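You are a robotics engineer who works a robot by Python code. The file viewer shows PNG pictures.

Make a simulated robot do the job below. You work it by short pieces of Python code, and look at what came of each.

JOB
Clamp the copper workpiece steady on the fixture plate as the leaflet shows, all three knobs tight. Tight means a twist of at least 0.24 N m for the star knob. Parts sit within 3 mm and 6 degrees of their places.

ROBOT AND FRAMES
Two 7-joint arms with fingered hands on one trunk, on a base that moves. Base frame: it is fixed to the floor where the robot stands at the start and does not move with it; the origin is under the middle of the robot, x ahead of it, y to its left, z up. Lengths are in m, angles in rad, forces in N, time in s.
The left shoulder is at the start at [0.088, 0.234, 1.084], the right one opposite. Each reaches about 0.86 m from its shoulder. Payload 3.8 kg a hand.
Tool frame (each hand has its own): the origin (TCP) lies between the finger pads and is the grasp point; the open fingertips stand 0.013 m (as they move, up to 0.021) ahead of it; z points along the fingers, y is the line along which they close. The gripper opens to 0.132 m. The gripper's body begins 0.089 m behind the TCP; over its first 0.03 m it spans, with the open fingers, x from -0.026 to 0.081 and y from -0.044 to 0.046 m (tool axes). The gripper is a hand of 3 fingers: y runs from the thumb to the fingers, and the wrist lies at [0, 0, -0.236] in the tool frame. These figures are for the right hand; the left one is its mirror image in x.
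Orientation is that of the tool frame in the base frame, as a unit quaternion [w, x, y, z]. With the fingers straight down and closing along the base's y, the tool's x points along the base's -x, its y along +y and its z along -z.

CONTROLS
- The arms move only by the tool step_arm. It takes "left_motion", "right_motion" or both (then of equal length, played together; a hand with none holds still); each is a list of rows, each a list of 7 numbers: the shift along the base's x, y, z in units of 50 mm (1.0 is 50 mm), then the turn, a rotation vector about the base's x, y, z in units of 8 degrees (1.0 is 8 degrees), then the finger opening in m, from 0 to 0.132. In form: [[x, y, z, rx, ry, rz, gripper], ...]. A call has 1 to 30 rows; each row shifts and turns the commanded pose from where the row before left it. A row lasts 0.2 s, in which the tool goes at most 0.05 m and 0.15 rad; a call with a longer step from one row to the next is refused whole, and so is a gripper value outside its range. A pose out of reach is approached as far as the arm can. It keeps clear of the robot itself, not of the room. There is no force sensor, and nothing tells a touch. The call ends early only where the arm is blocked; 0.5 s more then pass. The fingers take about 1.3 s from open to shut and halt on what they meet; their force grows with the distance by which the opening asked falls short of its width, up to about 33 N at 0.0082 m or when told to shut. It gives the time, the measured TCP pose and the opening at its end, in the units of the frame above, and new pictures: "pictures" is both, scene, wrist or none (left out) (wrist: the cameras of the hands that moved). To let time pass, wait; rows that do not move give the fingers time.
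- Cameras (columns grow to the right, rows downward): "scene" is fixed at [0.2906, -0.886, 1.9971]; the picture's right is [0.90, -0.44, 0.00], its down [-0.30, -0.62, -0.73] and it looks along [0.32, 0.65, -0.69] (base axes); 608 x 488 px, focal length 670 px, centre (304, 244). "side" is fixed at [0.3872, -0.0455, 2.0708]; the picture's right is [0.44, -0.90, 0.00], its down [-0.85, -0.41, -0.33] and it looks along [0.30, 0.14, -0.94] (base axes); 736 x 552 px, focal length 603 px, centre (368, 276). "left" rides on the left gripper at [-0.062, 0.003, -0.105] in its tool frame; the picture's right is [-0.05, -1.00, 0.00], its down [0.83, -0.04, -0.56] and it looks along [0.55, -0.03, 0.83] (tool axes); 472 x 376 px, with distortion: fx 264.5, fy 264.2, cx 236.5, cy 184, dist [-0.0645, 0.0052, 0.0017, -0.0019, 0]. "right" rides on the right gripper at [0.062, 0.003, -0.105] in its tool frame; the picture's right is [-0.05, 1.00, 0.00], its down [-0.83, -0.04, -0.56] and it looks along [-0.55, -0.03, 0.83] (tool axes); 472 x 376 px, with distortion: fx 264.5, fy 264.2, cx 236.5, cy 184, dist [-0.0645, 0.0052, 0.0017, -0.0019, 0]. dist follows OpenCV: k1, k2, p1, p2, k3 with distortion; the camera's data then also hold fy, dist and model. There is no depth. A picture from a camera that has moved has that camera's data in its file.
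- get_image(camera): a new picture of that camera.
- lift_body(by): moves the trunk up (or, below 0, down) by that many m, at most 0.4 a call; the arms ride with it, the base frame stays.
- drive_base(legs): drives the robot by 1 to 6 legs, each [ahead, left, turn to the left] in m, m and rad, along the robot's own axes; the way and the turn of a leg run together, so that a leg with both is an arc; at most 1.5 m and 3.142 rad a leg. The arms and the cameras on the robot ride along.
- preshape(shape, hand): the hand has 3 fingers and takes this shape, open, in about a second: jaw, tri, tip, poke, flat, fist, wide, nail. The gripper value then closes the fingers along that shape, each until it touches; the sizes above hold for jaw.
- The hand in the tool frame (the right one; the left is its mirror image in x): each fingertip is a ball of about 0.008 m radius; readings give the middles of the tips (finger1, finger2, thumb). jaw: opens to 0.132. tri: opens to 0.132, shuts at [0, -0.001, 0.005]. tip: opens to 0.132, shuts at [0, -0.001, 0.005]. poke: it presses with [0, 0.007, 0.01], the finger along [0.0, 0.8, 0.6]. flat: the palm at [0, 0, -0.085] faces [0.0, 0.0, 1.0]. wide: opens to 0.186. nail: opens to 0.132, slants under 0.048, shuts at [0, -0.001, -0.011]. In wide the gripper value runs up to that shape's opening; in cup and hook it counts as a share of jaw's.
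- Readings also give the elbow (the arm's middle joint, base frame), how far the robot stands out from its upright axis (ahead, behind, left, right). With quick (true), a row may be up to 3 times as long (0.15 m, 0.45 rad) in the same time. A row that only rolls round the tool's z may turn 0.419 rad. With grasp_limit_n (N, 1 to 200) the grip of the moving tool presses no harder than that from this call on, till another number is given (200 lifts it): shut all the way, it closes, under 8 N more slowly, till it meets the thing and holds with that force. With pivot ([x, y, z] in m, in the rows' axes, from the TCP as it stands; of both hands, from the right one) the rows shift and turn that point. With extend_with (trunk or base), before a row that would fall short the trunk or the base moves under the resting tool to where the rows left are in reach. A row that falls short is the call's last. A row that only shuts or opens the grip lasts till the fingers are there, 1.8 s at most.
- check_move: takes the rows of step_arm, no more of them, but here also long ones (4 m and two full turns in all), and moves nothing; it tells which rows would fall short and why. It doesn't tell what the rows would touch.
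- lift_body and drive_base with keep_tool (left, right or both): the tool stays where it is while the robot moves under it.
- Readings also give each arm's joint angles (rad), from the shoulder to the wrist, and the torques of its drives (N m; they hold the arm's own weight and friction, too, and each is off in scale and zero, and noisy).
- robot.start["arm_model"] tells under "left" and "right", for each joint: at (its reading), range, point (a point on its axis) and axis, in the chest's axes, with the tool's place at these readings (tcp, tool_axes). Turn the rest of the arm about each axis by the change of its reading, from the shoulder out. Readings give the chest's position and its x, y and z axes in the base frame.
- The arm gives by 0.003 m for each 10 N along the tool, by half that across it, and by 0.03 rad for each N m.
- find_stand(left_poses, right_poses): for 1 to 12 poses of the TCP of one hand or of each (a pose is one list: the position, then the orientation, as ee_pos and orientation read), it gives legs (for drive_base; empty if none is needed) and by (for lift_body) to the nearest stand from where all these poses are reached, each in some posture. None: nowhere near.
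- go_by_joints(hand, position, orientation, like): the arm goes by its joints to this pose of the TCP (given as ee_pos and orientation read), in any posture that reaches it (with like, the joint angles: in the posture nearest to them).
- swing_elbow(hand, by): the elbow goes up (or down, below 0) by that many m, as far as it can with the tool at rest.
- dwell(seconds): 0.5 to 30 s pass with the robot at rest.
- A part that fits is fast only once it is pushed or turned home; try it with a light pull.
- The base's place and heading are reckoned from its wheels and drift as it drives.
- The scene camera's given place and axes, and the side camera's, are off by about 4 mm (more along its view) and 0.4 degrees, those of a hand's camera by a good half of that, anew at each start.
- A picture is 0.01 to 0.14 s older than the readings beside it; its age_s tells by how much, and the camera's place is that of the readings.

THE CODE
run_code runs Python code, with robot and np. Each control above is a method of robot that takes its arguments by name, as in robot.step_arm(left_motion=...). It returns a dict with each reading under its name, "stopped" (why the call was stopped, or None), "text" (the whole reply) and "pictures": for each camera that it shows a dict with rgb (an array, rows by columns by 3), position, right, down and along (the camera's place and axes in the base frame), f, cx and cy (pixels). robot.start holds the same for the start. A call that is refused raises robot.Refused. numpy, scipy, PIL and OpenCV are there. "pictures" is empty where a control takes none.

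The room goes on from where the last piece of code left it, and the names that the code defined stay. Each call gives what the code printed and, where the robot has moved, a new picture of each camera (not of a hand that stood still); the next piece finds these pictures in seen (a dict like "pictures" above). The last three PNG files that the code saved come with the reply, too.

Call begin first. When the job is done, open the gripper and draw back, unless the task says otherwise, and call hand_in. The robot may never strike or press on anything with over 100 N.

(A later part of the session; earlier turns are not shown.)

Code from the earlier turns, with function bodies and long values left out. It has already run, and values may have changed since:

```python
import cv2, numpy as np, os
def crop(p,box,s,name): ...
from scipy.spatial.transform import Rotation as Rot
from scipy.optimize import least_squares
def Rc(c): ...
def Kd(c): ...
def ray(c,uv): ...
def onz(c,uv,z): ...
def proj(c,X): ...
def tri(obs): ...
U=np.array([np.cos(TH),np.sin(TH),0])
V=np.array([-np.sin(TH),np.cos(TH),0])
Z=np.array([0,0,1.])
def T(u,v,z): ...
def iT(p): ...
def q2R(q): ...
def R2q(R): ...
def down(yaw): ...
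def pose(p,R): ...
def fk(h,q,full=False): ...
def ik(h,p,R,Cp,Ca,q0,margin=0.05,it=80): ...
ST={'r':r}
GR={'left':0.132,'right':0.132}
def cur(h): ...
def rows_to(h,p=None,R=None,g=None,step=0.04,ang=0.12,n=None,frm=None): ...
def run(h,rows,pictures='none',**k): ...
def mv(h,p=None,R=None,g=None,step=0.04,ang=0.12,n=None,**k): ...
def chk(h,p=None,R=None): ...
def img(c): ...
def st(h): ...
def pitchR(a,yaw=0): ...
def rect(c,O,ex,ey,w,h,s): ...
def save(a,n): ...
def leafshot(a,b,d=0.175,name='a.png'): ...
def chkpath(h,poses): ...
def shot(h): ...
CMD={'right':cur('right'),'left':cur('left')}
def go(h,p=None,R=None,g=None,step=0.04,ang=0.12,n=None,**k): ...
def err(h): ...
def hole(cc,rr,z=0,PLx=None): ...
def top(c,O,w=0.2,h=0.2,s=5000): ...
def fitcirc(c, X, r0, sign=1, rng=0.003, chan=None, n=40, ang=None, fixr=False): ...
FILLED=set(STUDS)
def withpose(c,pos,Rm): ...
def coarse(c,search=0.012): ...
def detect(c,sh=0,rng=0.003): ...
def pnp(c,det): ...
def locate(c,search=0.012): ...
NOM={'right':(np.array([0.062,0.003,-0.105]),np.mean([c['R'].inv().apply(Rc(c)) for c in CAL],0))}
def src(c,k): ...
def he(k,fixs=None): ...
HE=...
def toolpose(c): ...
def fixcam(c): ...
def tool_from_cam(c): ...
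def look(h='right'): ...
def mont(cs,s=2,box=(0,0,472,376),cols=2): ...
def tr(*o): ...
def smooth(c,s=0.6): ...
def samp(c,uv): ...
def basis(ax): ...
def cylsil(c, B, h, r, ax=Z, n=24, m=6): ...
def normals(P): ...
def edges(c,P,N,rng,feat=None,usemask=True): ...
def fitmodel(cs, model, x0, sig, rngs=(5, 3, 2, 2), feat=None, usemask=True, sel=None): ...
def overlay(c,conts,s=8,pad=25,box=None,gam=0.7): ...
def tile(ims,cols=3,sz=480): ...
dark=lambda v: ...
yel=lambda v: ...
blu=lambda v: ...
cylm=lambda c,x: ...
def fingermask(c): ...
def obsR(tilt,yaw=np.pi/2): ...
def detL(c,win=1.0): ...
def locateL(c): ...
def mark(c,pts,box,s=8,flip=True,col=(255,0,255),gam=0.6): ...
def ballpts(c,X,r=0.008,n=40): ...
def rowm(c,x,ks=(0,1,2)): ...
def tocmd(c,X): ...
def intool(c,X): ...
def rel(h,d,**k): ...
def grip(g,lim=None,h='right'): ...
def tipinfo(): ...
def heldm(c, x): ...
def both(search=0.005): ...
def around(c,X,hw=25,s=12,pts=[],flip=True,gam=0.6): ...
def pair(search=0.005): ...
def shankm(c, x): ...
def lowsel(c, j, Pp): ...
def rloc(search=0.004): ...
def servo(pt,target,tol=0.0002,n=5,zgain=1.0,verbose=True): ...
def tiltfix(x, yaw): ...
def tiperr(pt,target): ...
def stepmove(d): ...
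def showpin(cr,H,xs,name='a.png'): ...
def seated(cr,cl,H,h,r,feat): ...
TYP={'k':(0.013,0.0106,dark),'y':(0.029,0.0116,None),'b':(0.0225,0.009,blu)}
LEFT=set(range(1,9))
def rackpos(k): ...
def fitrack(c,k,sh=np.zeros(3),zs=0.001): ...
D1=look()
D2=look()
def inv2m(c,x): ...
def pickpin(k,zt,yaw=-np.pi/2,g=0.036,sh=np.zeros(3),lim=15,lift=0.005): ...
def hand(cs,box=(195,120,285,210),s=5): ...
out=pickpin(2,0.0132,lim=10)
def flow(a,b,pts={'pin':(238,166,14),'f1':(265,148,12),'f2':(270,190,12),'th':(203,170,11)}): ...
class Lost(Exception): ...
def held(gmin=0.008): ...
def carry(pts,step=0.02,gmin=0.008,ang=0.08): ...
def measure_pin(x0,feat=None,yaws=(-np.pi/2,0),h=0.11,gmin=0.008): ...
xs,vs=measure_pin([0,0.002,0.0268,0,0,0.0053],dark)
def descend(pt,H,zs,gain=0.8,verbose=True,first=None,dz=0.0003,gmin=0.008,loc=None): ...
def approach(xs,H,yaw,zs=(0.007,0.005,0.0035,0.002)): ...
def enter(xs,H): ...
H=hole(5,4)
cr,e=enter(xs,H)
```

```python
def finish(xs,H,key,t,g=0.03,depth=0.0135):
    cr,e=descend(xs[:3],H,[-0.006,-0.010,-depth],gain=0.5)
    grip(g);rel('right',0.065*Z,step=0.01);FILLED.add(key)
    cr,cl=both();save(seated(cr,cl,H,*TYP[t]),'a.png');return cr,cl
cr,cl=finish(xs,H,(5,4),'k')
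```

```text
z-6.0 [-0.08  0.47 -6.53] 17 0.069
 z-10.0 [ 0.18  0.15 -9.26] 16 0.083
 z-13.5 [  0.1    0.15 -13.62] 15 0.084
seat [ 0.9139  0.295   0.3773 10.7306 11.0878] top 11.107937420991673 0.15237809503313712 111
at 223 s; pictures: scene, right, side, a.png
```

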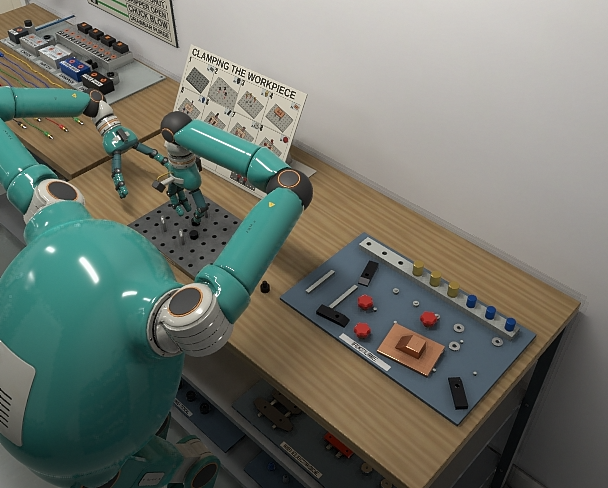

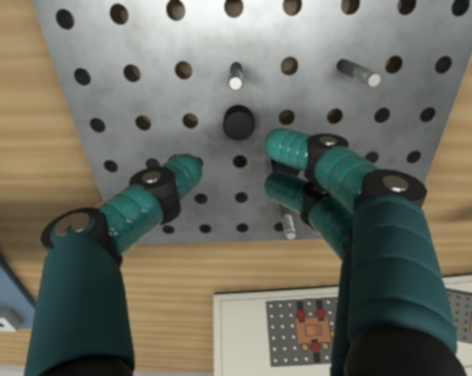

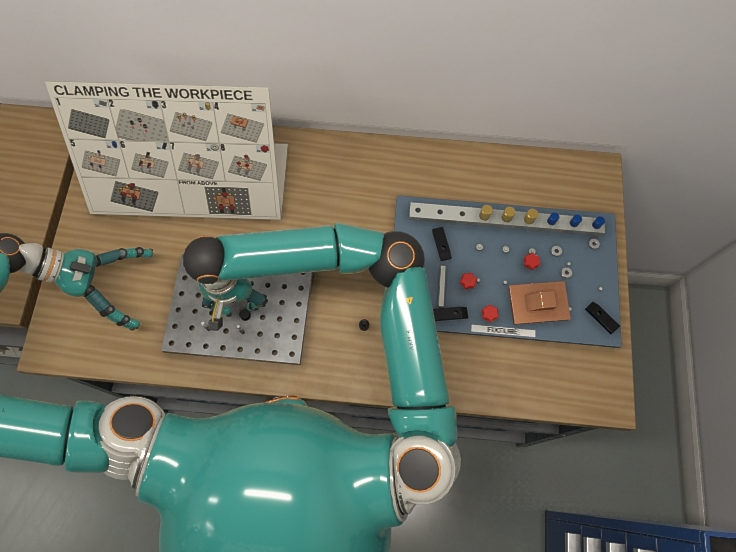

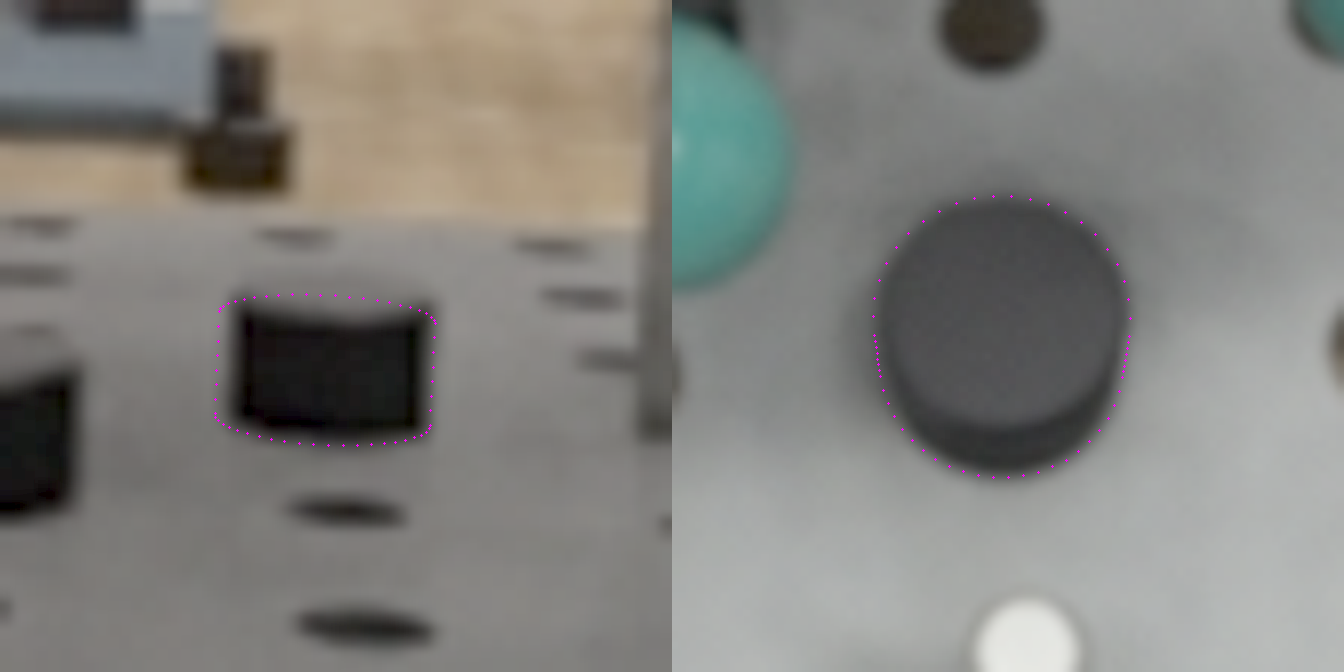

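```python
go('right',T(0.70,0.0,0.98));go('right',T(0.72,-0.40,0.98))
p,R=CMD['left']
go('left',p+T(0,0.0,0.04));go('left',T(0.68,0.25,0.99),down(np.pi/2))
CALL=[]
for u,v,z,yaw,pi in [(0.68,0.17,0.965,np.pi/2,0),(0.68,0.10,0.97,np.pi/2,0),(0.69,0.12,0.96,0.9,0),(0.69,0.12,0.96,0,0),(0.66,0.10,0.95,0,0),(0.72,0.12,0.975,0,0),(0.68,0.10,0.97,0,0.25),(0.68,0.10,0.96,-0.7,0),(0.68,0.06,0.96,-1.3,0)]:
    R=pitchR(pi,yaw);t=chk('left',T(u,v,z),R)
    if 'fall short' in t: print('skip',u,v,z,yaw,pi,t[:120]);continue
    go('left',T(u,v,z),R);robot.dwell(seconds=0.5);c=shot('left');c['cmd']=CMD['left'];c=locate(c,0.008);CALL.append(c);print(len(c['det']),round(c['e'],3),err('left'))
def heL():
    def res(x):
        out=[]
        for c in CALL:
            p,R=toolpose(c['raw']);pc=p+R.apply(NOM['left'][0]+x[:3]);Rcam=R*Rot.from_rotvec(x[3:6])*Rot.from_matrix(NOM['left'][1].T)
            Rv=Rot.from_rotvec(x[9:12])*Rot.from_matrix(Rc(c).T)
            out.append(np.r_[iT(c['position']+x[6:9]-pc),0.15*iT((Rv*Rcam.inv()).as_rotvec())])
        return np.array(out)
    f=least_squares(lambda x:np.r_[res(x).ravel(),x[:6]*1e-2,x[6:9]*0.5,x[9:]*0.05],np.zeros(12),x_scale=1e-3);x=f.x
    print(x[:3]*1e3,np.degrees(x[3:6]),iT(x[6:9])*1e3,np.degrees(x[9:]),res(x).std(0)*1e3);return x
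x=heL();HE['left']=(NOM['left'][0]+x[:3],Rot.from_rotvec(x[3:6])*Rot.from_matrix(NOM['left'][1].T));print(HE['left'][0])
```

```text
38 0.051 (array([-2.2,  1. ,  1.3]), array([-0.03, -0.16, -0.14]))
27 0.052 (array([-3.9,  0.1,  0.9]), array([ 0.16, -0.03, -0.14]))
31 0.054 (array([-1.8,  0.4,  0.3]), array([-0.14,  0.08, -0.3 ]))
30 0.066 (array([-1.3,  1.9,  1.4]), array([-0.09,  0.13, -0.18]))
24 0.054 (array([-2.4,  0.8,  1.7]), array([ 0.09, -0.13, -0.29]))
38 0.06 (array([0.1, 0.1, 1.6]), array([ 0.04,  0.23, -0.29]))
35 0.048 (array([ 0. , -0.5,  0.8]), array([-0.17,  0.1 , -0.04]))
30 0.054 (array([-1.1,  1. ,  0.8]), array([ 0.02,  0.26, -0.26]))
36 0.054 (array([-1.6,  0.9, -0.1]), array([ 0.25,  0.23, -0.17]))
[ 1.8672 -1.2118  0.4269] [0.0195 0.0469 0.475 ] [-0.0159 -0.3838  0.5432] [ 0.0311 -0.0087 -0.022 ] [0.2954 0.3771 0.44   0.1233 0.1315 0.1028]
[-0.0601  0.0018 -0.1046]
at 246 s; pictures: scene, right, left, side
```

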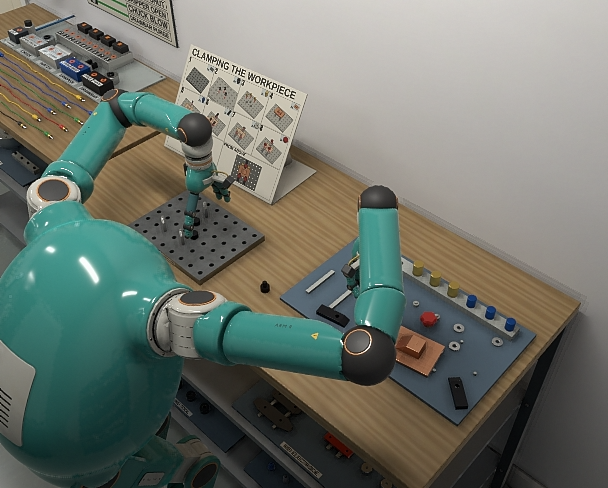

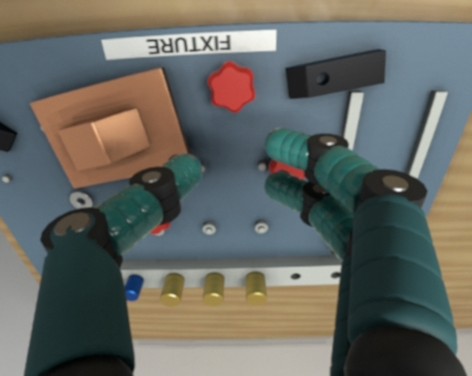

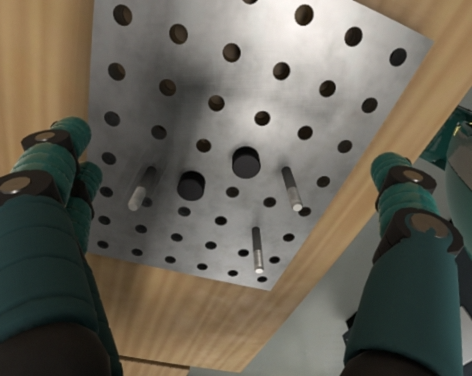

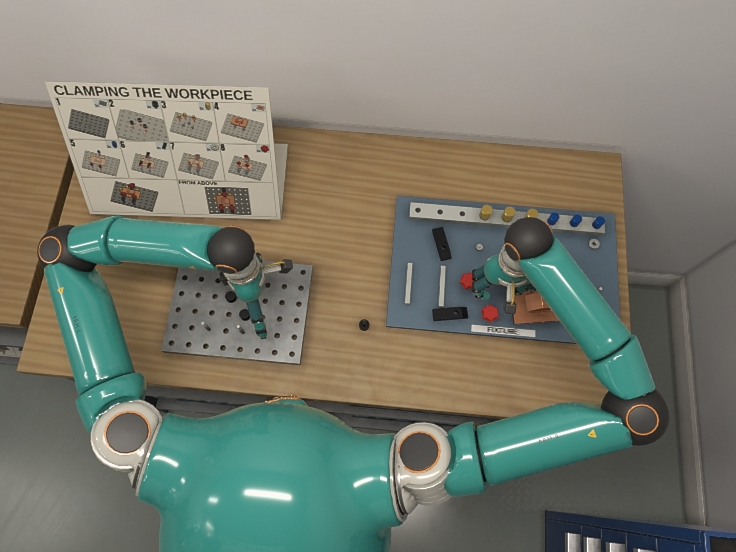

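```python
def rollU(a,yaw=0): return Rot.from_rotvec(U*a)*down(yaw)
XD=T(0.6613,-0.146,0.862)
for hv in (-0.03,-0.08):
  for hu in (0.68,0.74):
    for yaw in (0,np.pi/2):
        print('L',hu,hv,round(yaw,1),chkpath('left',[(XD+0.07*Z,down(yaw)),(XD+0.026*Z,down(yaw)),(T(hu,hv,0.96),down(yaw)),(T(hu,hv,0.98),rollU(-np.pi/2,yaw))])[:140])
    for yaw in (0,np.pi/2):
        print('R',hu,hv,round(yaw,1),chkpath('right',[(T(hu,hv-0.08,0.99),rollU(np.pi/2,yaw)),(T(hu,hv-0.02,0.98),rollU(np.pi/2,yaw))])[:140])
```

```text
L 0.68 -0.03 0 every row is in reach
L 0.68 -0.03 1.6 every row is in reach
R 0.68 -0.03 0 every row is in reach
R 0.68 -0.03 1.6 every row is in reach
L 0.74 -0.03 0 every row is in reach
L 0.74 -0.03 1.6 every row is in reach
R 0.74 -0.03 0 every row is in reach
R 0.74 -0.03 1.6 every row is in reach
L 0.68 -0.08 0 every row is in reach
L 0.68 -0.08 1.6 every row is in reach
R 0.68 -0.08 0 every row is in reach
R 0.68 -0.08 1.6 every row is in reach
L 0.74 -0.08 0 every row is in reach
L 0.74 -0.08 1.6 every row is in reach
R 0.74 -0.08 0 every row is in reach
R 0.74 -0.08 1.6 every row is in reach
at 246 s; pictures: scene, side
```

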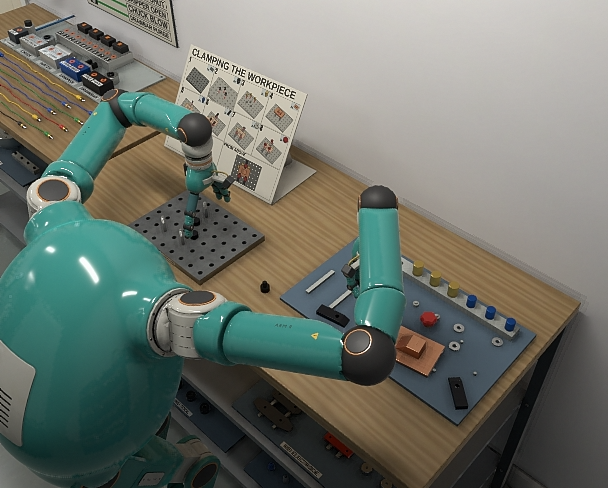

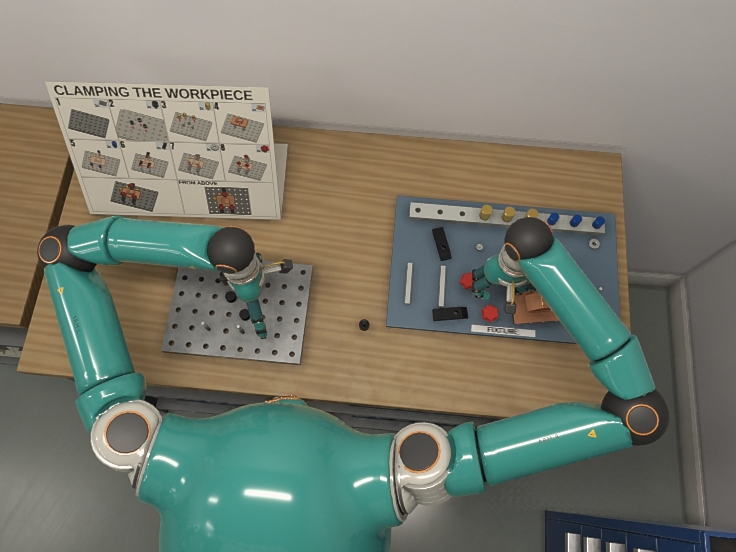

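```python
p,R=CMD['left'];CMD['left']=(p+T(-0.0015,0.0007,0.001),R)
go('left',T(0.67,-0.05,0.97),down(0),g=0.03)
go('left',XD+0.06*Z);robot.dwell(seconds=0.5)
def invm(c,x):
    B=T(*x[:3]);return [cylsil(c,B,0.0125,0.0103),cylsil(c,B+0.0125*Z,0.014,0.0052)]
def invsel(c,j,Pp,x=None):
    import matplotlib.path as mp
def fitinv(cs,x0,zs=0.0008):
    def sel(c,j,Pp):
        o=invm(c,x0c[0])[1-j].astype('f4')
        return np.array([cv2.pointPolygonTest(o,(float(a),float(b)),True)<-1.5 for a,b in Pp])
    x0c=[np.array(x0)]
    for rg in((8,4),(3,2,2)):
        x,e,n=fitmodel(cs,invm,x0c[0],[.004,.004,zs],feat=dark,rngs=rg,sel=sel);x0c[0]=x
    return x,e,n
c=look('left');x,e,n=fitinv([c],iT(XD));print(x,e,n,intool(c,T(*x))*1e3);im1=overlay(c,invm(c,x))
ptL=np.array([-0.006,-0.0005,0.0265]);R=down(0)
tgt=tocmd(c,T(*x))-R.apply(ptL)
go('left',tgt+0.02*Z);go('left',tgt+0.003*Z,step=0.005);robot.dwell(seconds=0.5)
c=look('left');x,e,n=fitinv([c],x);print(x,e,n,intool(c,T(*x))*1e3,c['tips'])
save(tile([im1,overlay(c,invm(c,x)+[ballpts(c,c['tp']+c['tR'].apply(t)) for t in c['tips']],pad=10)],2,640),'a.png')
```

```text
[ 0.6651 -0.1465  0.8696] 0.113133352961844 60 [-2.6764 -1.0764 52.1668]
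[ 0.6649 -0.1463  0.8667] 0.17586907342404992 51 [-5.9933 -1.2484 30.9412] [[-0.0125  0.0226  0.0058]
 [ 0.0127  0.0238  0.0056]
 [-0.0004 -0.0248  0.0044]]
at 252 s; pictures: scene, left, side, a.png
```

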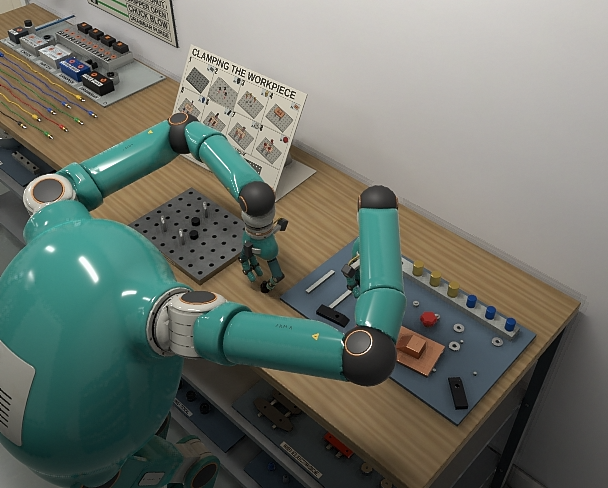

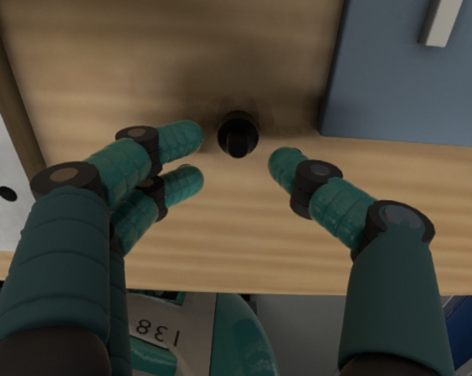

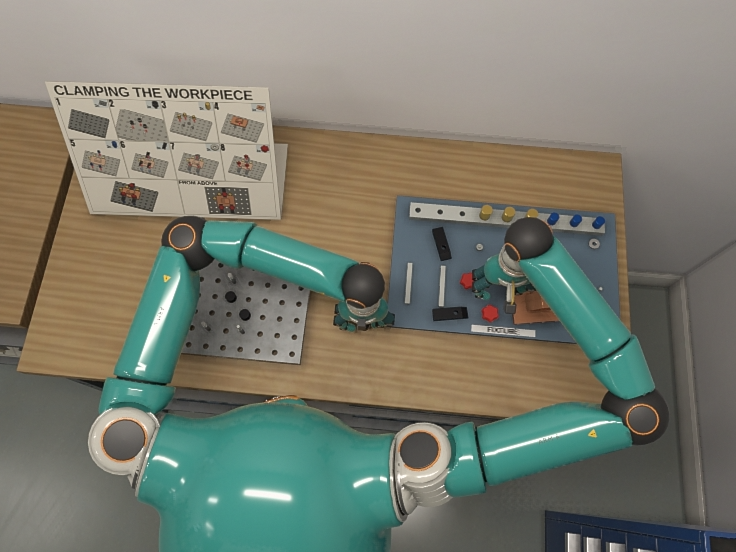

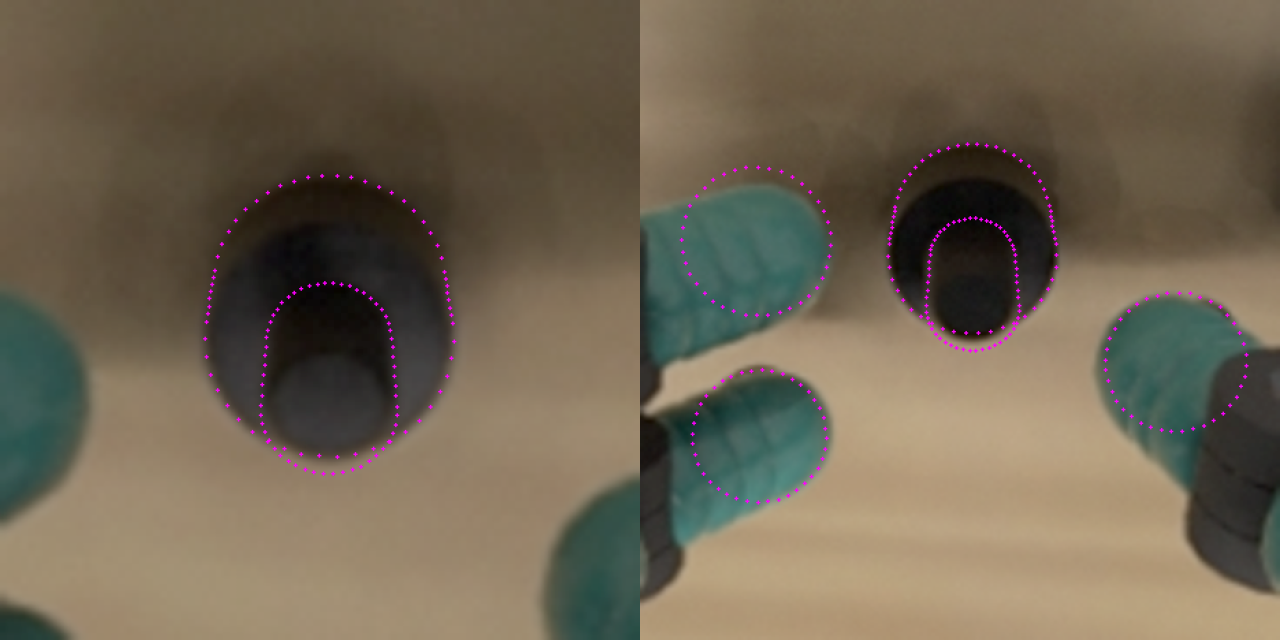

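```python
def invm2(c,x):
    B=T(*x[:3]);return [cylsil(c,B,x[3],0.010+x[5]),cylsil(c,B+x[3]*Z,x[4],0.005+x[5])]
def fitinv(cs,x0,sig):
    x0c=[np.array(x0)]
    def sel(c,j,Pp):
        o=invm2(c,x0c[0])[1-j].astype('f4')
        return np.array([cv2.pointPolygonTest(o,(float(a),float(b)),True)<-1.0 for a,b in Pp])
    for rg in((5,3),(2,2)):
        x,e,n=fitmodel(cs,invm2,x0c[0],sig,feat=dark,rngs=rg,sel=sel);x0c[0]=x
    return x,e,n
x,e,n=fitinv([c],[0.6625,-0.146,0.862,0.0125,0.014,0.0004],[.004,.004,1e-6,1e-6,1e-6,.0005]);print(x,e,n,intool(c,T(*x[:3]))*1e3)
x3,e,n=fitinv([c,D1,D2],x,[.004,.004,.003,.001,.001,.0005]);print(x3,e,n,intool(c,T(*x3[:3]))*1e3)
save(tile([overlay(c,invm2(c,x),pad=10),overlay(c,invm2(c,x3),pad=10),overlay(D1,invm2(D1,x3),pad=10)]),'a.png')
```

```text
[ 0.6635 -0.1463  0.862   0.0125  0.014   0.0002] 0.2692936059732597 57 [-4.6709 -1.2645 35.6284]
[ 0.6618 -0.1464  0.8587  0.0145  0.011   0.0007] 0.25951770076865865 158 [-2.9383 -1.2924 38.9093]
at 252 s; pictures: a.png
```

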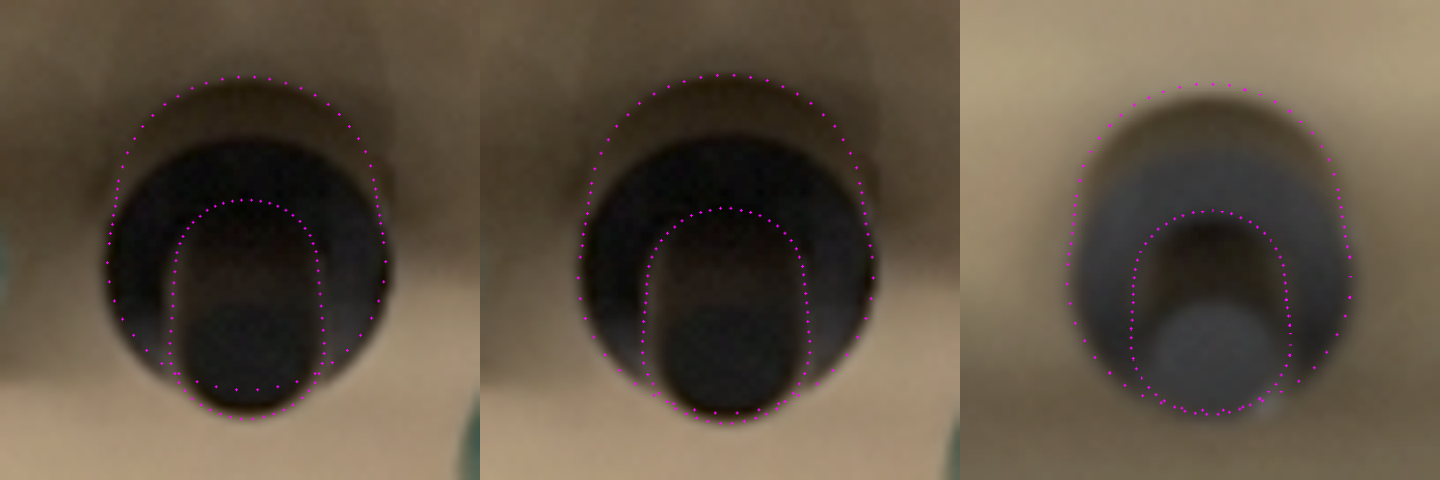

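```python
pts=np.vstack([proj(cl,[T(0.6625+du,-0.146,z) for z in (0.855,0.86,0.865,0.87,0.875,0.88,0.885,0.89) for du in (-0.014,0,0.014)])])
a=around(cl,T(0.6625,-0.146,0.873),16,24,pts,gam=0.8)
Xc=hole(0.5,6.5)
b=around(cl,Xc-0.008*Z,24,16,proj(cl,[Xc-Z*0.002*i for i in range(11)]),gam=0.8)
save(np.hstack([a,b]),'a.png')
```

```text
at 252 s; pictures: a.png
```

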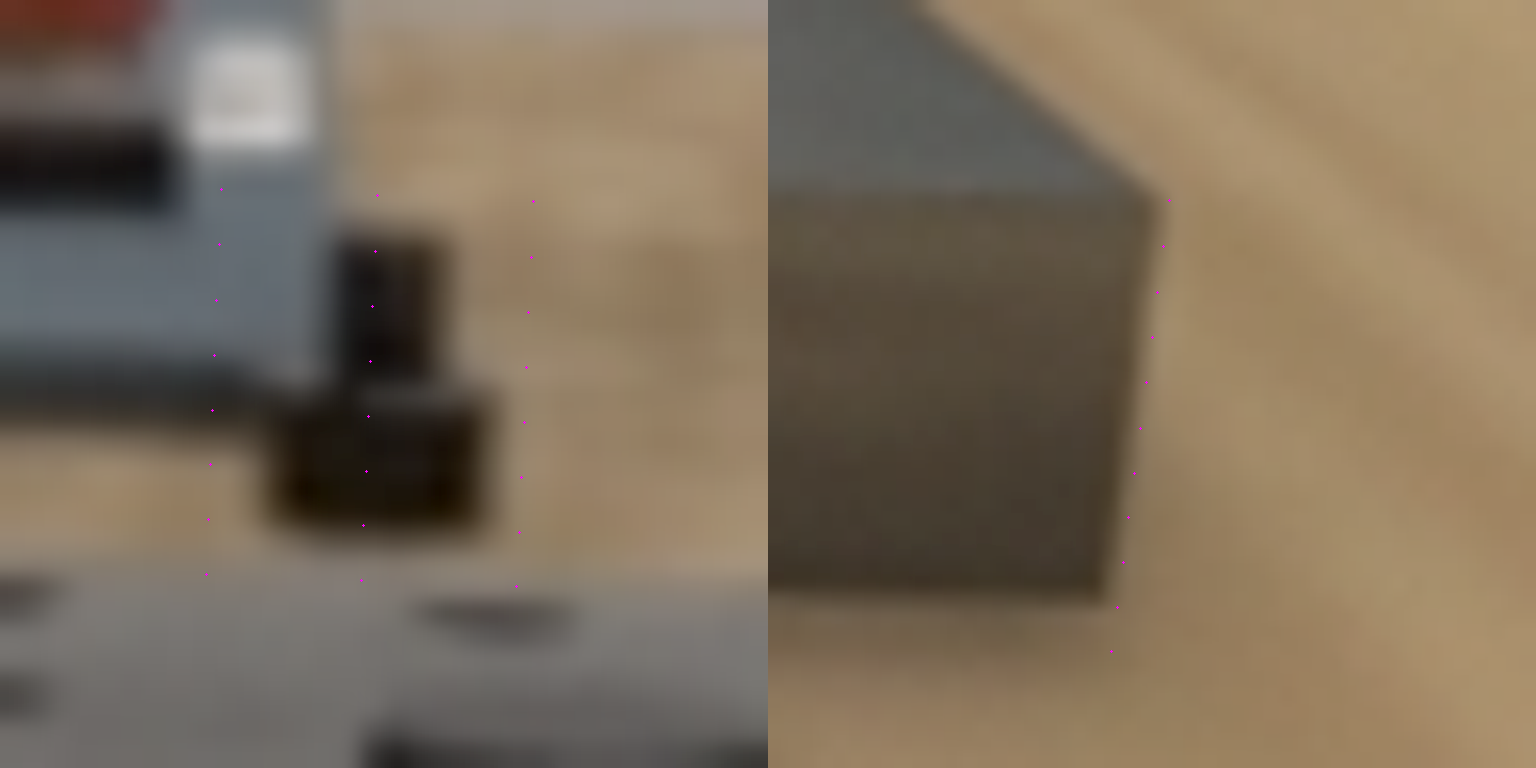

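```python
def stepL(d,h='left'):
    p0,R0=CMD[h];rows=rows_to(h,p0+d,R0,None,frm=(p0,R0),step=0.003)+[[0,0,0,0,0,0,GR[h]]]*2
    r=run(h,rows);CMD[h]=(p0+d,R0)
    if r['stopped']: CMD[h]=cur(h)
ptL=np.array([-0.006,-0.0005,0.026]);sg=[.004,.004,1e-6,1e-6,1e-6,.0005]
x,e,n=fitinv([c],[0.662,-0.146,0.8595,0.0125,0.0135,0.0005],sg);print(x,e,intool(c,T(*x[:3]))*1e3)
stepL(c['tR'].apply(intool(c,T(*x[:3]))-ptL)+0.002*Z)
c=look('left');x,e,n=fitinv([c],x,sg);print(x,e,intool(c,T(*x[:3]))*1e3)
stepL(c['tR'].apply(intool(c,T(*x[:3]))-ptL))
c=look('left');x,e,n=fitinv([c],x,sg);print(x,e,intool(c,T(*x[:3]))*1e3)
def tipL(): r=ST['r'];print('gL',r['left_gripper_width'],(np.array(r['left_fingertips'])*1e3).round(1).tolist())
outL=[c]
grip(0,7,'left');tipL();outL.append(look('left'))
stepL(0.003*Z);tipL();outL.append(look('left'))
ST['r']=robot.dwell(seconds=3);tipL();outL.append(look('left'))
save(hand(outL,(190,100,290,210),4),'a.png')
```

```text
[ 0.6623 -0.1464  0.8595  0.0125  0.0135  0.0006] 0.18749981313335012 [-3.4661 -1.2973 38.1276]
[ 0.6616 -0.1476  0.8595  0.0125  0.0135  0.0007] 0.2832191439059289 [-5.0844  0.5002 28.7811]
[ 0.6616 -0.1465  0.8595  0.0125  0.0135  0.0007] 0.3196261609714943 [-6.3649 -0.5388 26.4108]
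gL 0.0034 [[-11.4, 11.0, 6.0], [12.9, 4.5, 5.0], [0.3, -12.0, 4.1]]
gL 0.0033 [[-10.9, 11.9, 5.9], [12.2, 6.0, 4.4], [0.7, -11.0, 4.2]]
gL 0.0027 [[-10.9, 11.9, 5.9], [12.2, 6.0, 4.4], [0.7, -11.0, 4.2]]
at 260 s; pictures: scene, left, side, a.png
```

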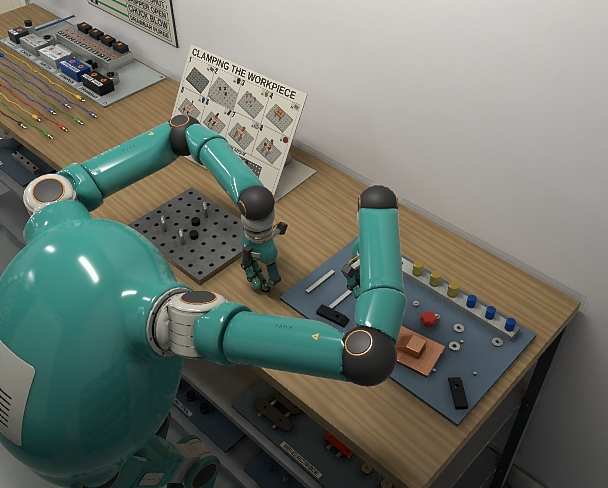

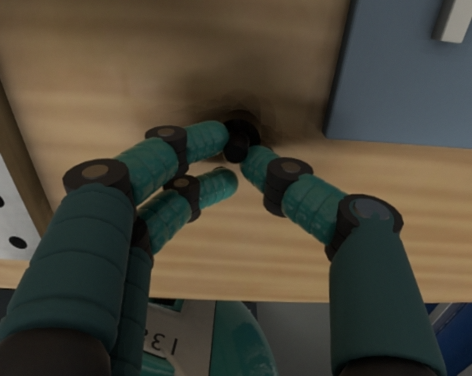

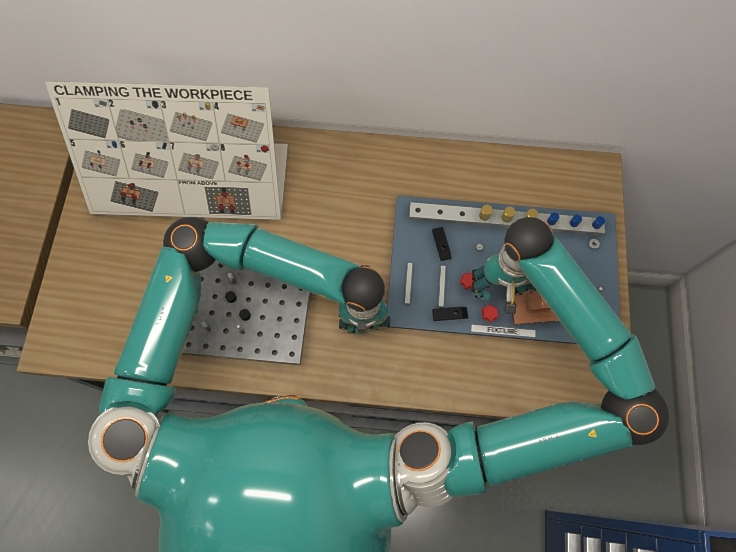

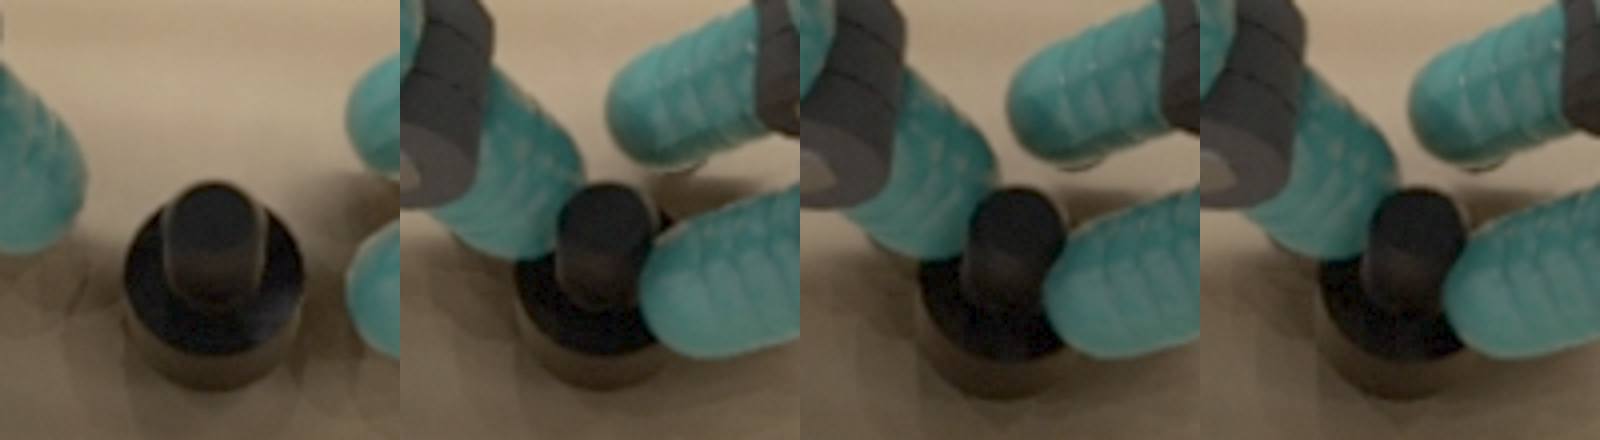

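```python
grip(0,11,'left');tipL();outL=[look('left')]
stepL(0.008*Z);tipL();outL.append(look('left'))
go('left',T(0.72,-0.11,0.905),down(0.49),step=0.012,ang=0.06);tipL();outL.append(look('left'))
def heldL():
    t=np.array(ST['r']['left_fingertips'])
    if t[0,1]-t[2,1]<0.018: raise Lost('left')
heldL()
print(chkpath('left',[(T(0.72,-0.11,0.935),rollU(-0.7,0.49)),(T(0.72,-0.11,0.985),rollU(-np.pi/2,0.49))]))
go('left',T(0.72,-0.11,0.935),rollU(-0.7,0.49),step=0.012,ang=0.06);tipL();outL.append(look('left'));st('left')
save(hand(outL,(190,100,290,210),4),'a.png')
```

```text
gL 0.0024 [[-11.8, 11.0, 5.7], [12.7, 4.7, 3.8], [0.7, -11.0, 4.2]]
gL 0.0016 [[-11.8, 11.0, 5.7], [12.7, 4.7, 3.8], [0.7, -11.0, 4.2]]
gL 0.0017 [[-11.8, 11.0, 5.7], [12.7, 4.7, 3.8], [0.7, -11.0, 4.2]]
every row is in reach
gL 0.0017 [[-11.8, 11.0, 5.7], [12.7, 4.7, 3.8], [0.7, -11.0, 4.2]]
left uvz [ 0.7212 -0.1109  0.9347] rot [-39.02   9.6   26.67] g 0.0017 q [1.824, 0.916, -1.079, 2.075, -1.527, 1.012, 0.485]
at 266 s; pictures: scene, left, side, a.png
```

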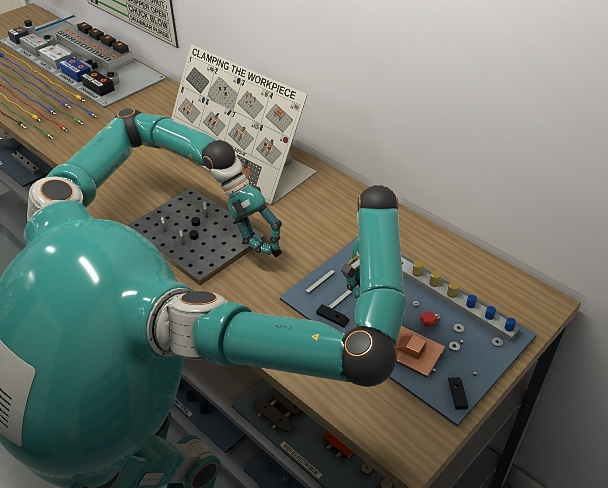

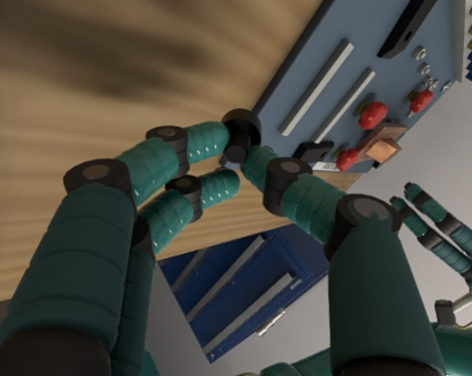

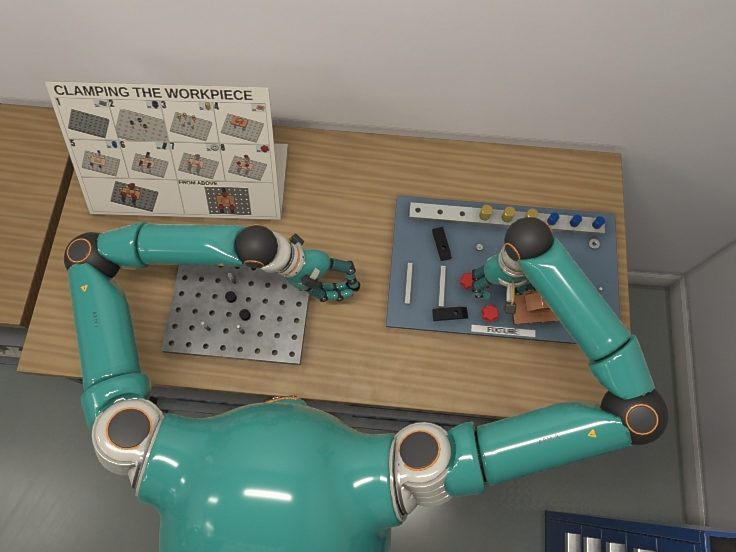

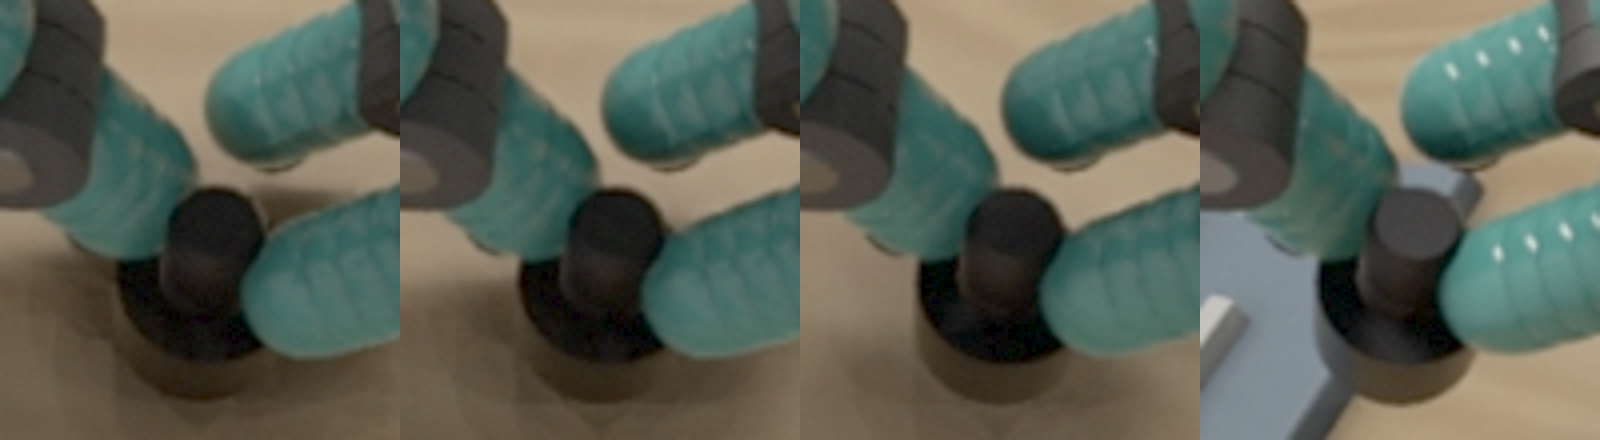

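```python
go('left',T(0.72,-0.11,0.98),rollU(-np.pi/2,0.49),step=0.012,ang=0.06);tipL();heldL();st('left')
pl,Rl_=CMD['left'];PH=pl+Rl_.apply([-0.007,-0.002,0.027]);print(iT(PH))
RR=rollU(np.pi/2,0)
print(chkpath('right',[(PH-0.12*V+0.02*Z,rollU(0.8,0)),(PH-0.07*V,RR),(PH-0.0*V,RR)]))
go('right',PH-0.14*V+0.02*Z,rollU(0.8,0),g=0.04);go('right',PH-0.06*V,RR);st('right');robot.dwell(seconds=0.5)
h1=look('right');l1=look('left');sd=img('side')
save(np.hstack([around(h1,PH,50,7,flip=False),around(l1,PH,50,7,flip=False)]),'a.png');save(around(sd,PH,70,8,flip=False),'b.png')
```

```text
STOPPED stopped in row 15 (left hand): the arm was blocked; the commanded pose is now the measured one
gL 0.0019 [[-11.8, 11.0, 5.7], [12.1, 4.4, 3.0], [0.7, -11.0, 4.2]]
left uvz [ 0.7215 -0.1102  0.9776] rot [-84.46  20.5   22.31] g 0.0019 q [1.175, 0.911, -0.716, 2.136, -1.234, 0.457, -0.213]
[ 0.7287 -0.137   0.9743]
every row is in reach
right uvz [ 0.7295 -0.1954  0.9773] rot [89.8   0.12  0.44] g 0.0398 q [0.602, 1.29, -0.164, 1.941, 2.789, -1.009, -1.489]
at 274 s; pictures: scene, right, left, side, a.png, b.png
```

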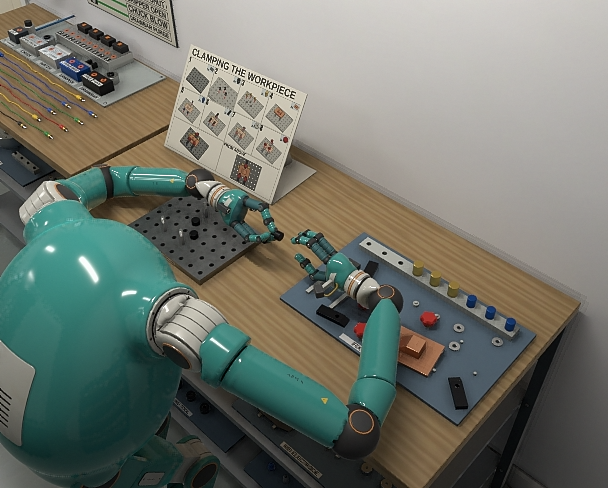

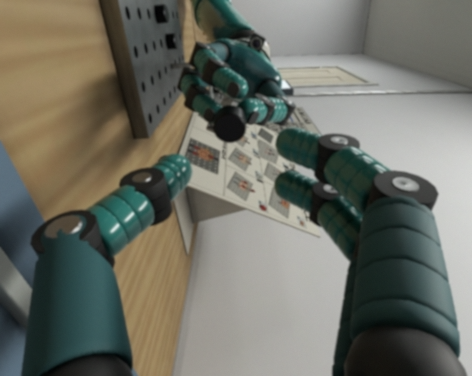

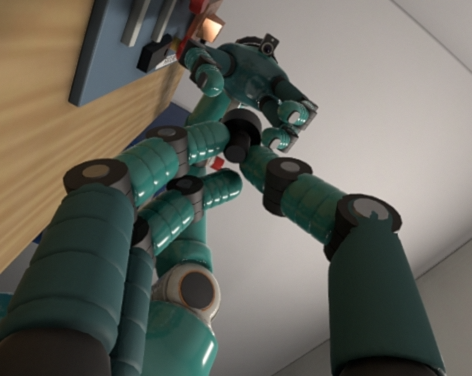

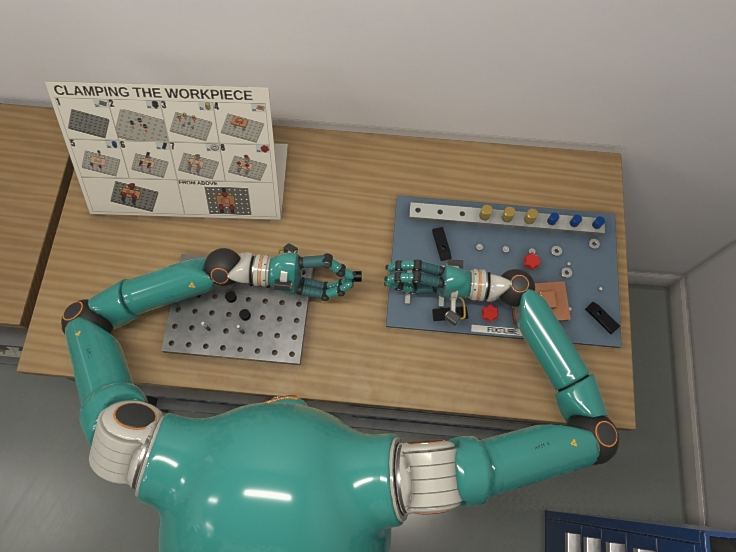

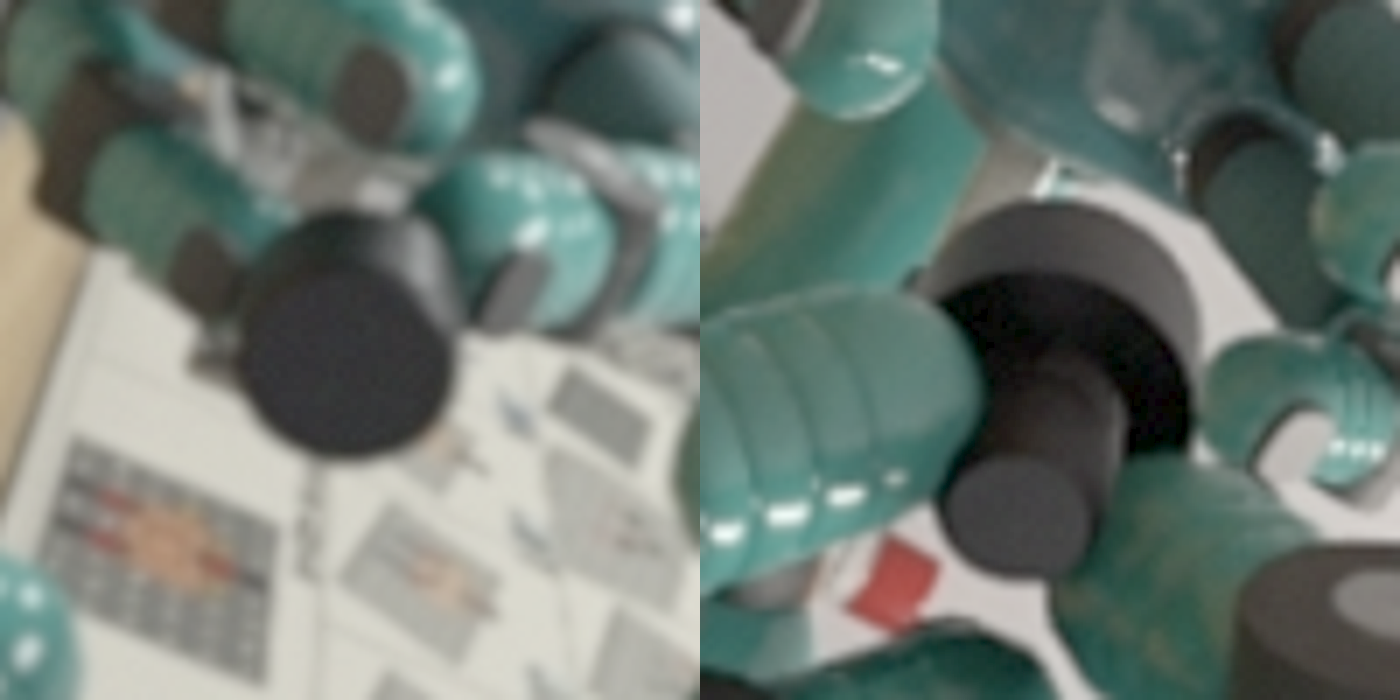

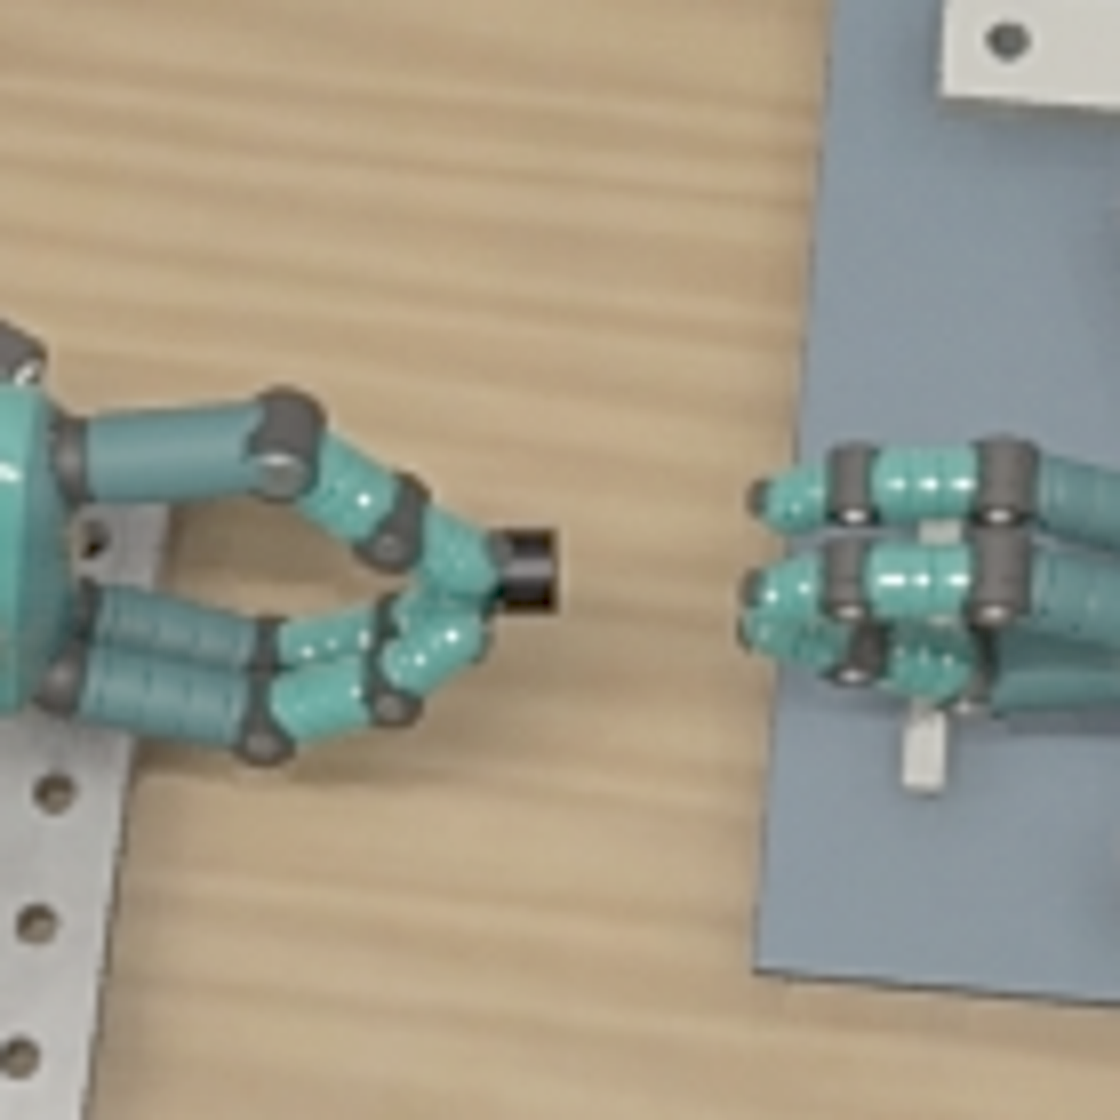

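```python
r=ST['r'];print(r['text'])
def armpts(h):
    r=ST['r'];Cp=np.array(r['chest position']);Ca=np.array(r['chest axes']).T
    tp,Rt,pts,axs=fk(h,r[h+'_joint angles'],True);return np.array([iT(Ca@p+Cp) for p in pts])
print(armpts('left'));print(armpts('right'))
sc=img('scene');crop(sc,(10,140,310,290),5,'a.png')
crop(h1,(90,0,300,150),6,'b.png')
```

```text
clock: 273.7
left_ee_pos: [0.713, 0.1549, 0.9774]
left_orientation: [0.038, 0.301, -0.665, 0.682]
left_gripper_width: 0.0019
left_shape: jaw
left_fingertips: [[-0.0118, 0.011, 0.0057], [0.0121, 0.0044, 0.003], [-0.0007, -0.0097, 0.004]]
left_joint angles: [1.169, 0.909, -0.717, 2.135, -1.232, 0.459, -0.22]
left_joint torques: [10.85, 6.59, 7.24, 1.57, 0.47, -0.81, -0.14]
left_elbow: [0.426, 0.5811, 0.923]
right_ee_pos: [0.7512, 0.0779, 0.9773]
right_orientation: [-0.129, -0.132, 0.696, 0.694]
right_gripper_width: 0.0398
right_shape: jaw
right_fingertips: [[0.0124, 0.028, 0.0047], [-0.0114, 0.0281, 0.0053], [0.0002, -0.0288, 0.0042]]
right_joint angles: [0.602, 1.29, -0.164, 1.941, 2.789, -1.009, -1.489]
right_joint torques: [9.78, 16.56, 6.67, -1.11, 1.01, 0.3, -0.04]
right_elbow: [0.6364, -0.3633, 0.9646]
right joints allow a turn about the tool's z of: [4.538, -2.269]
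trunk travel left (down, up): [-0.375, 0.106]
robot x, y, heading: [0.2963, 0.0833, 0.361]
stands out: [0.496, 0.28, 0.5, 0.612]
chest position: [0.3347, 0.094, 1.0758]
chest axes: [[0.8369, 0.3143, -0.4481], [-0.3517, 0.9361, -0.0002], [0.4194, 0.1578, 0.894]]
[[0.3651 0.1421 1.0668]
 [0.3875 0.2073 1.069 ]
 [0.4472 0.269  1.0243]
 [0.6081 0.3928 0.9214]
 [0.6626 0.3107 0.937 ]
 [0.7209 0.1254 0.9933]
 [0.7211 0.0705 0.9897]]
[[ 0.3631 -0.2057  1.0669]
 [ 0.3746 -0.2737  1.0647]
 [ 0.393  -0.364   1.0353]
 [ 0.4647 -0.5684  0.9653]
 [ 0.5605 -0.5408  0.9633]
 [ 0.7308 -0.4325  0.9778]
 [ 0.7306 -0.3775  0.9776]]
at 274 s; pictures: a.png, b.png
```

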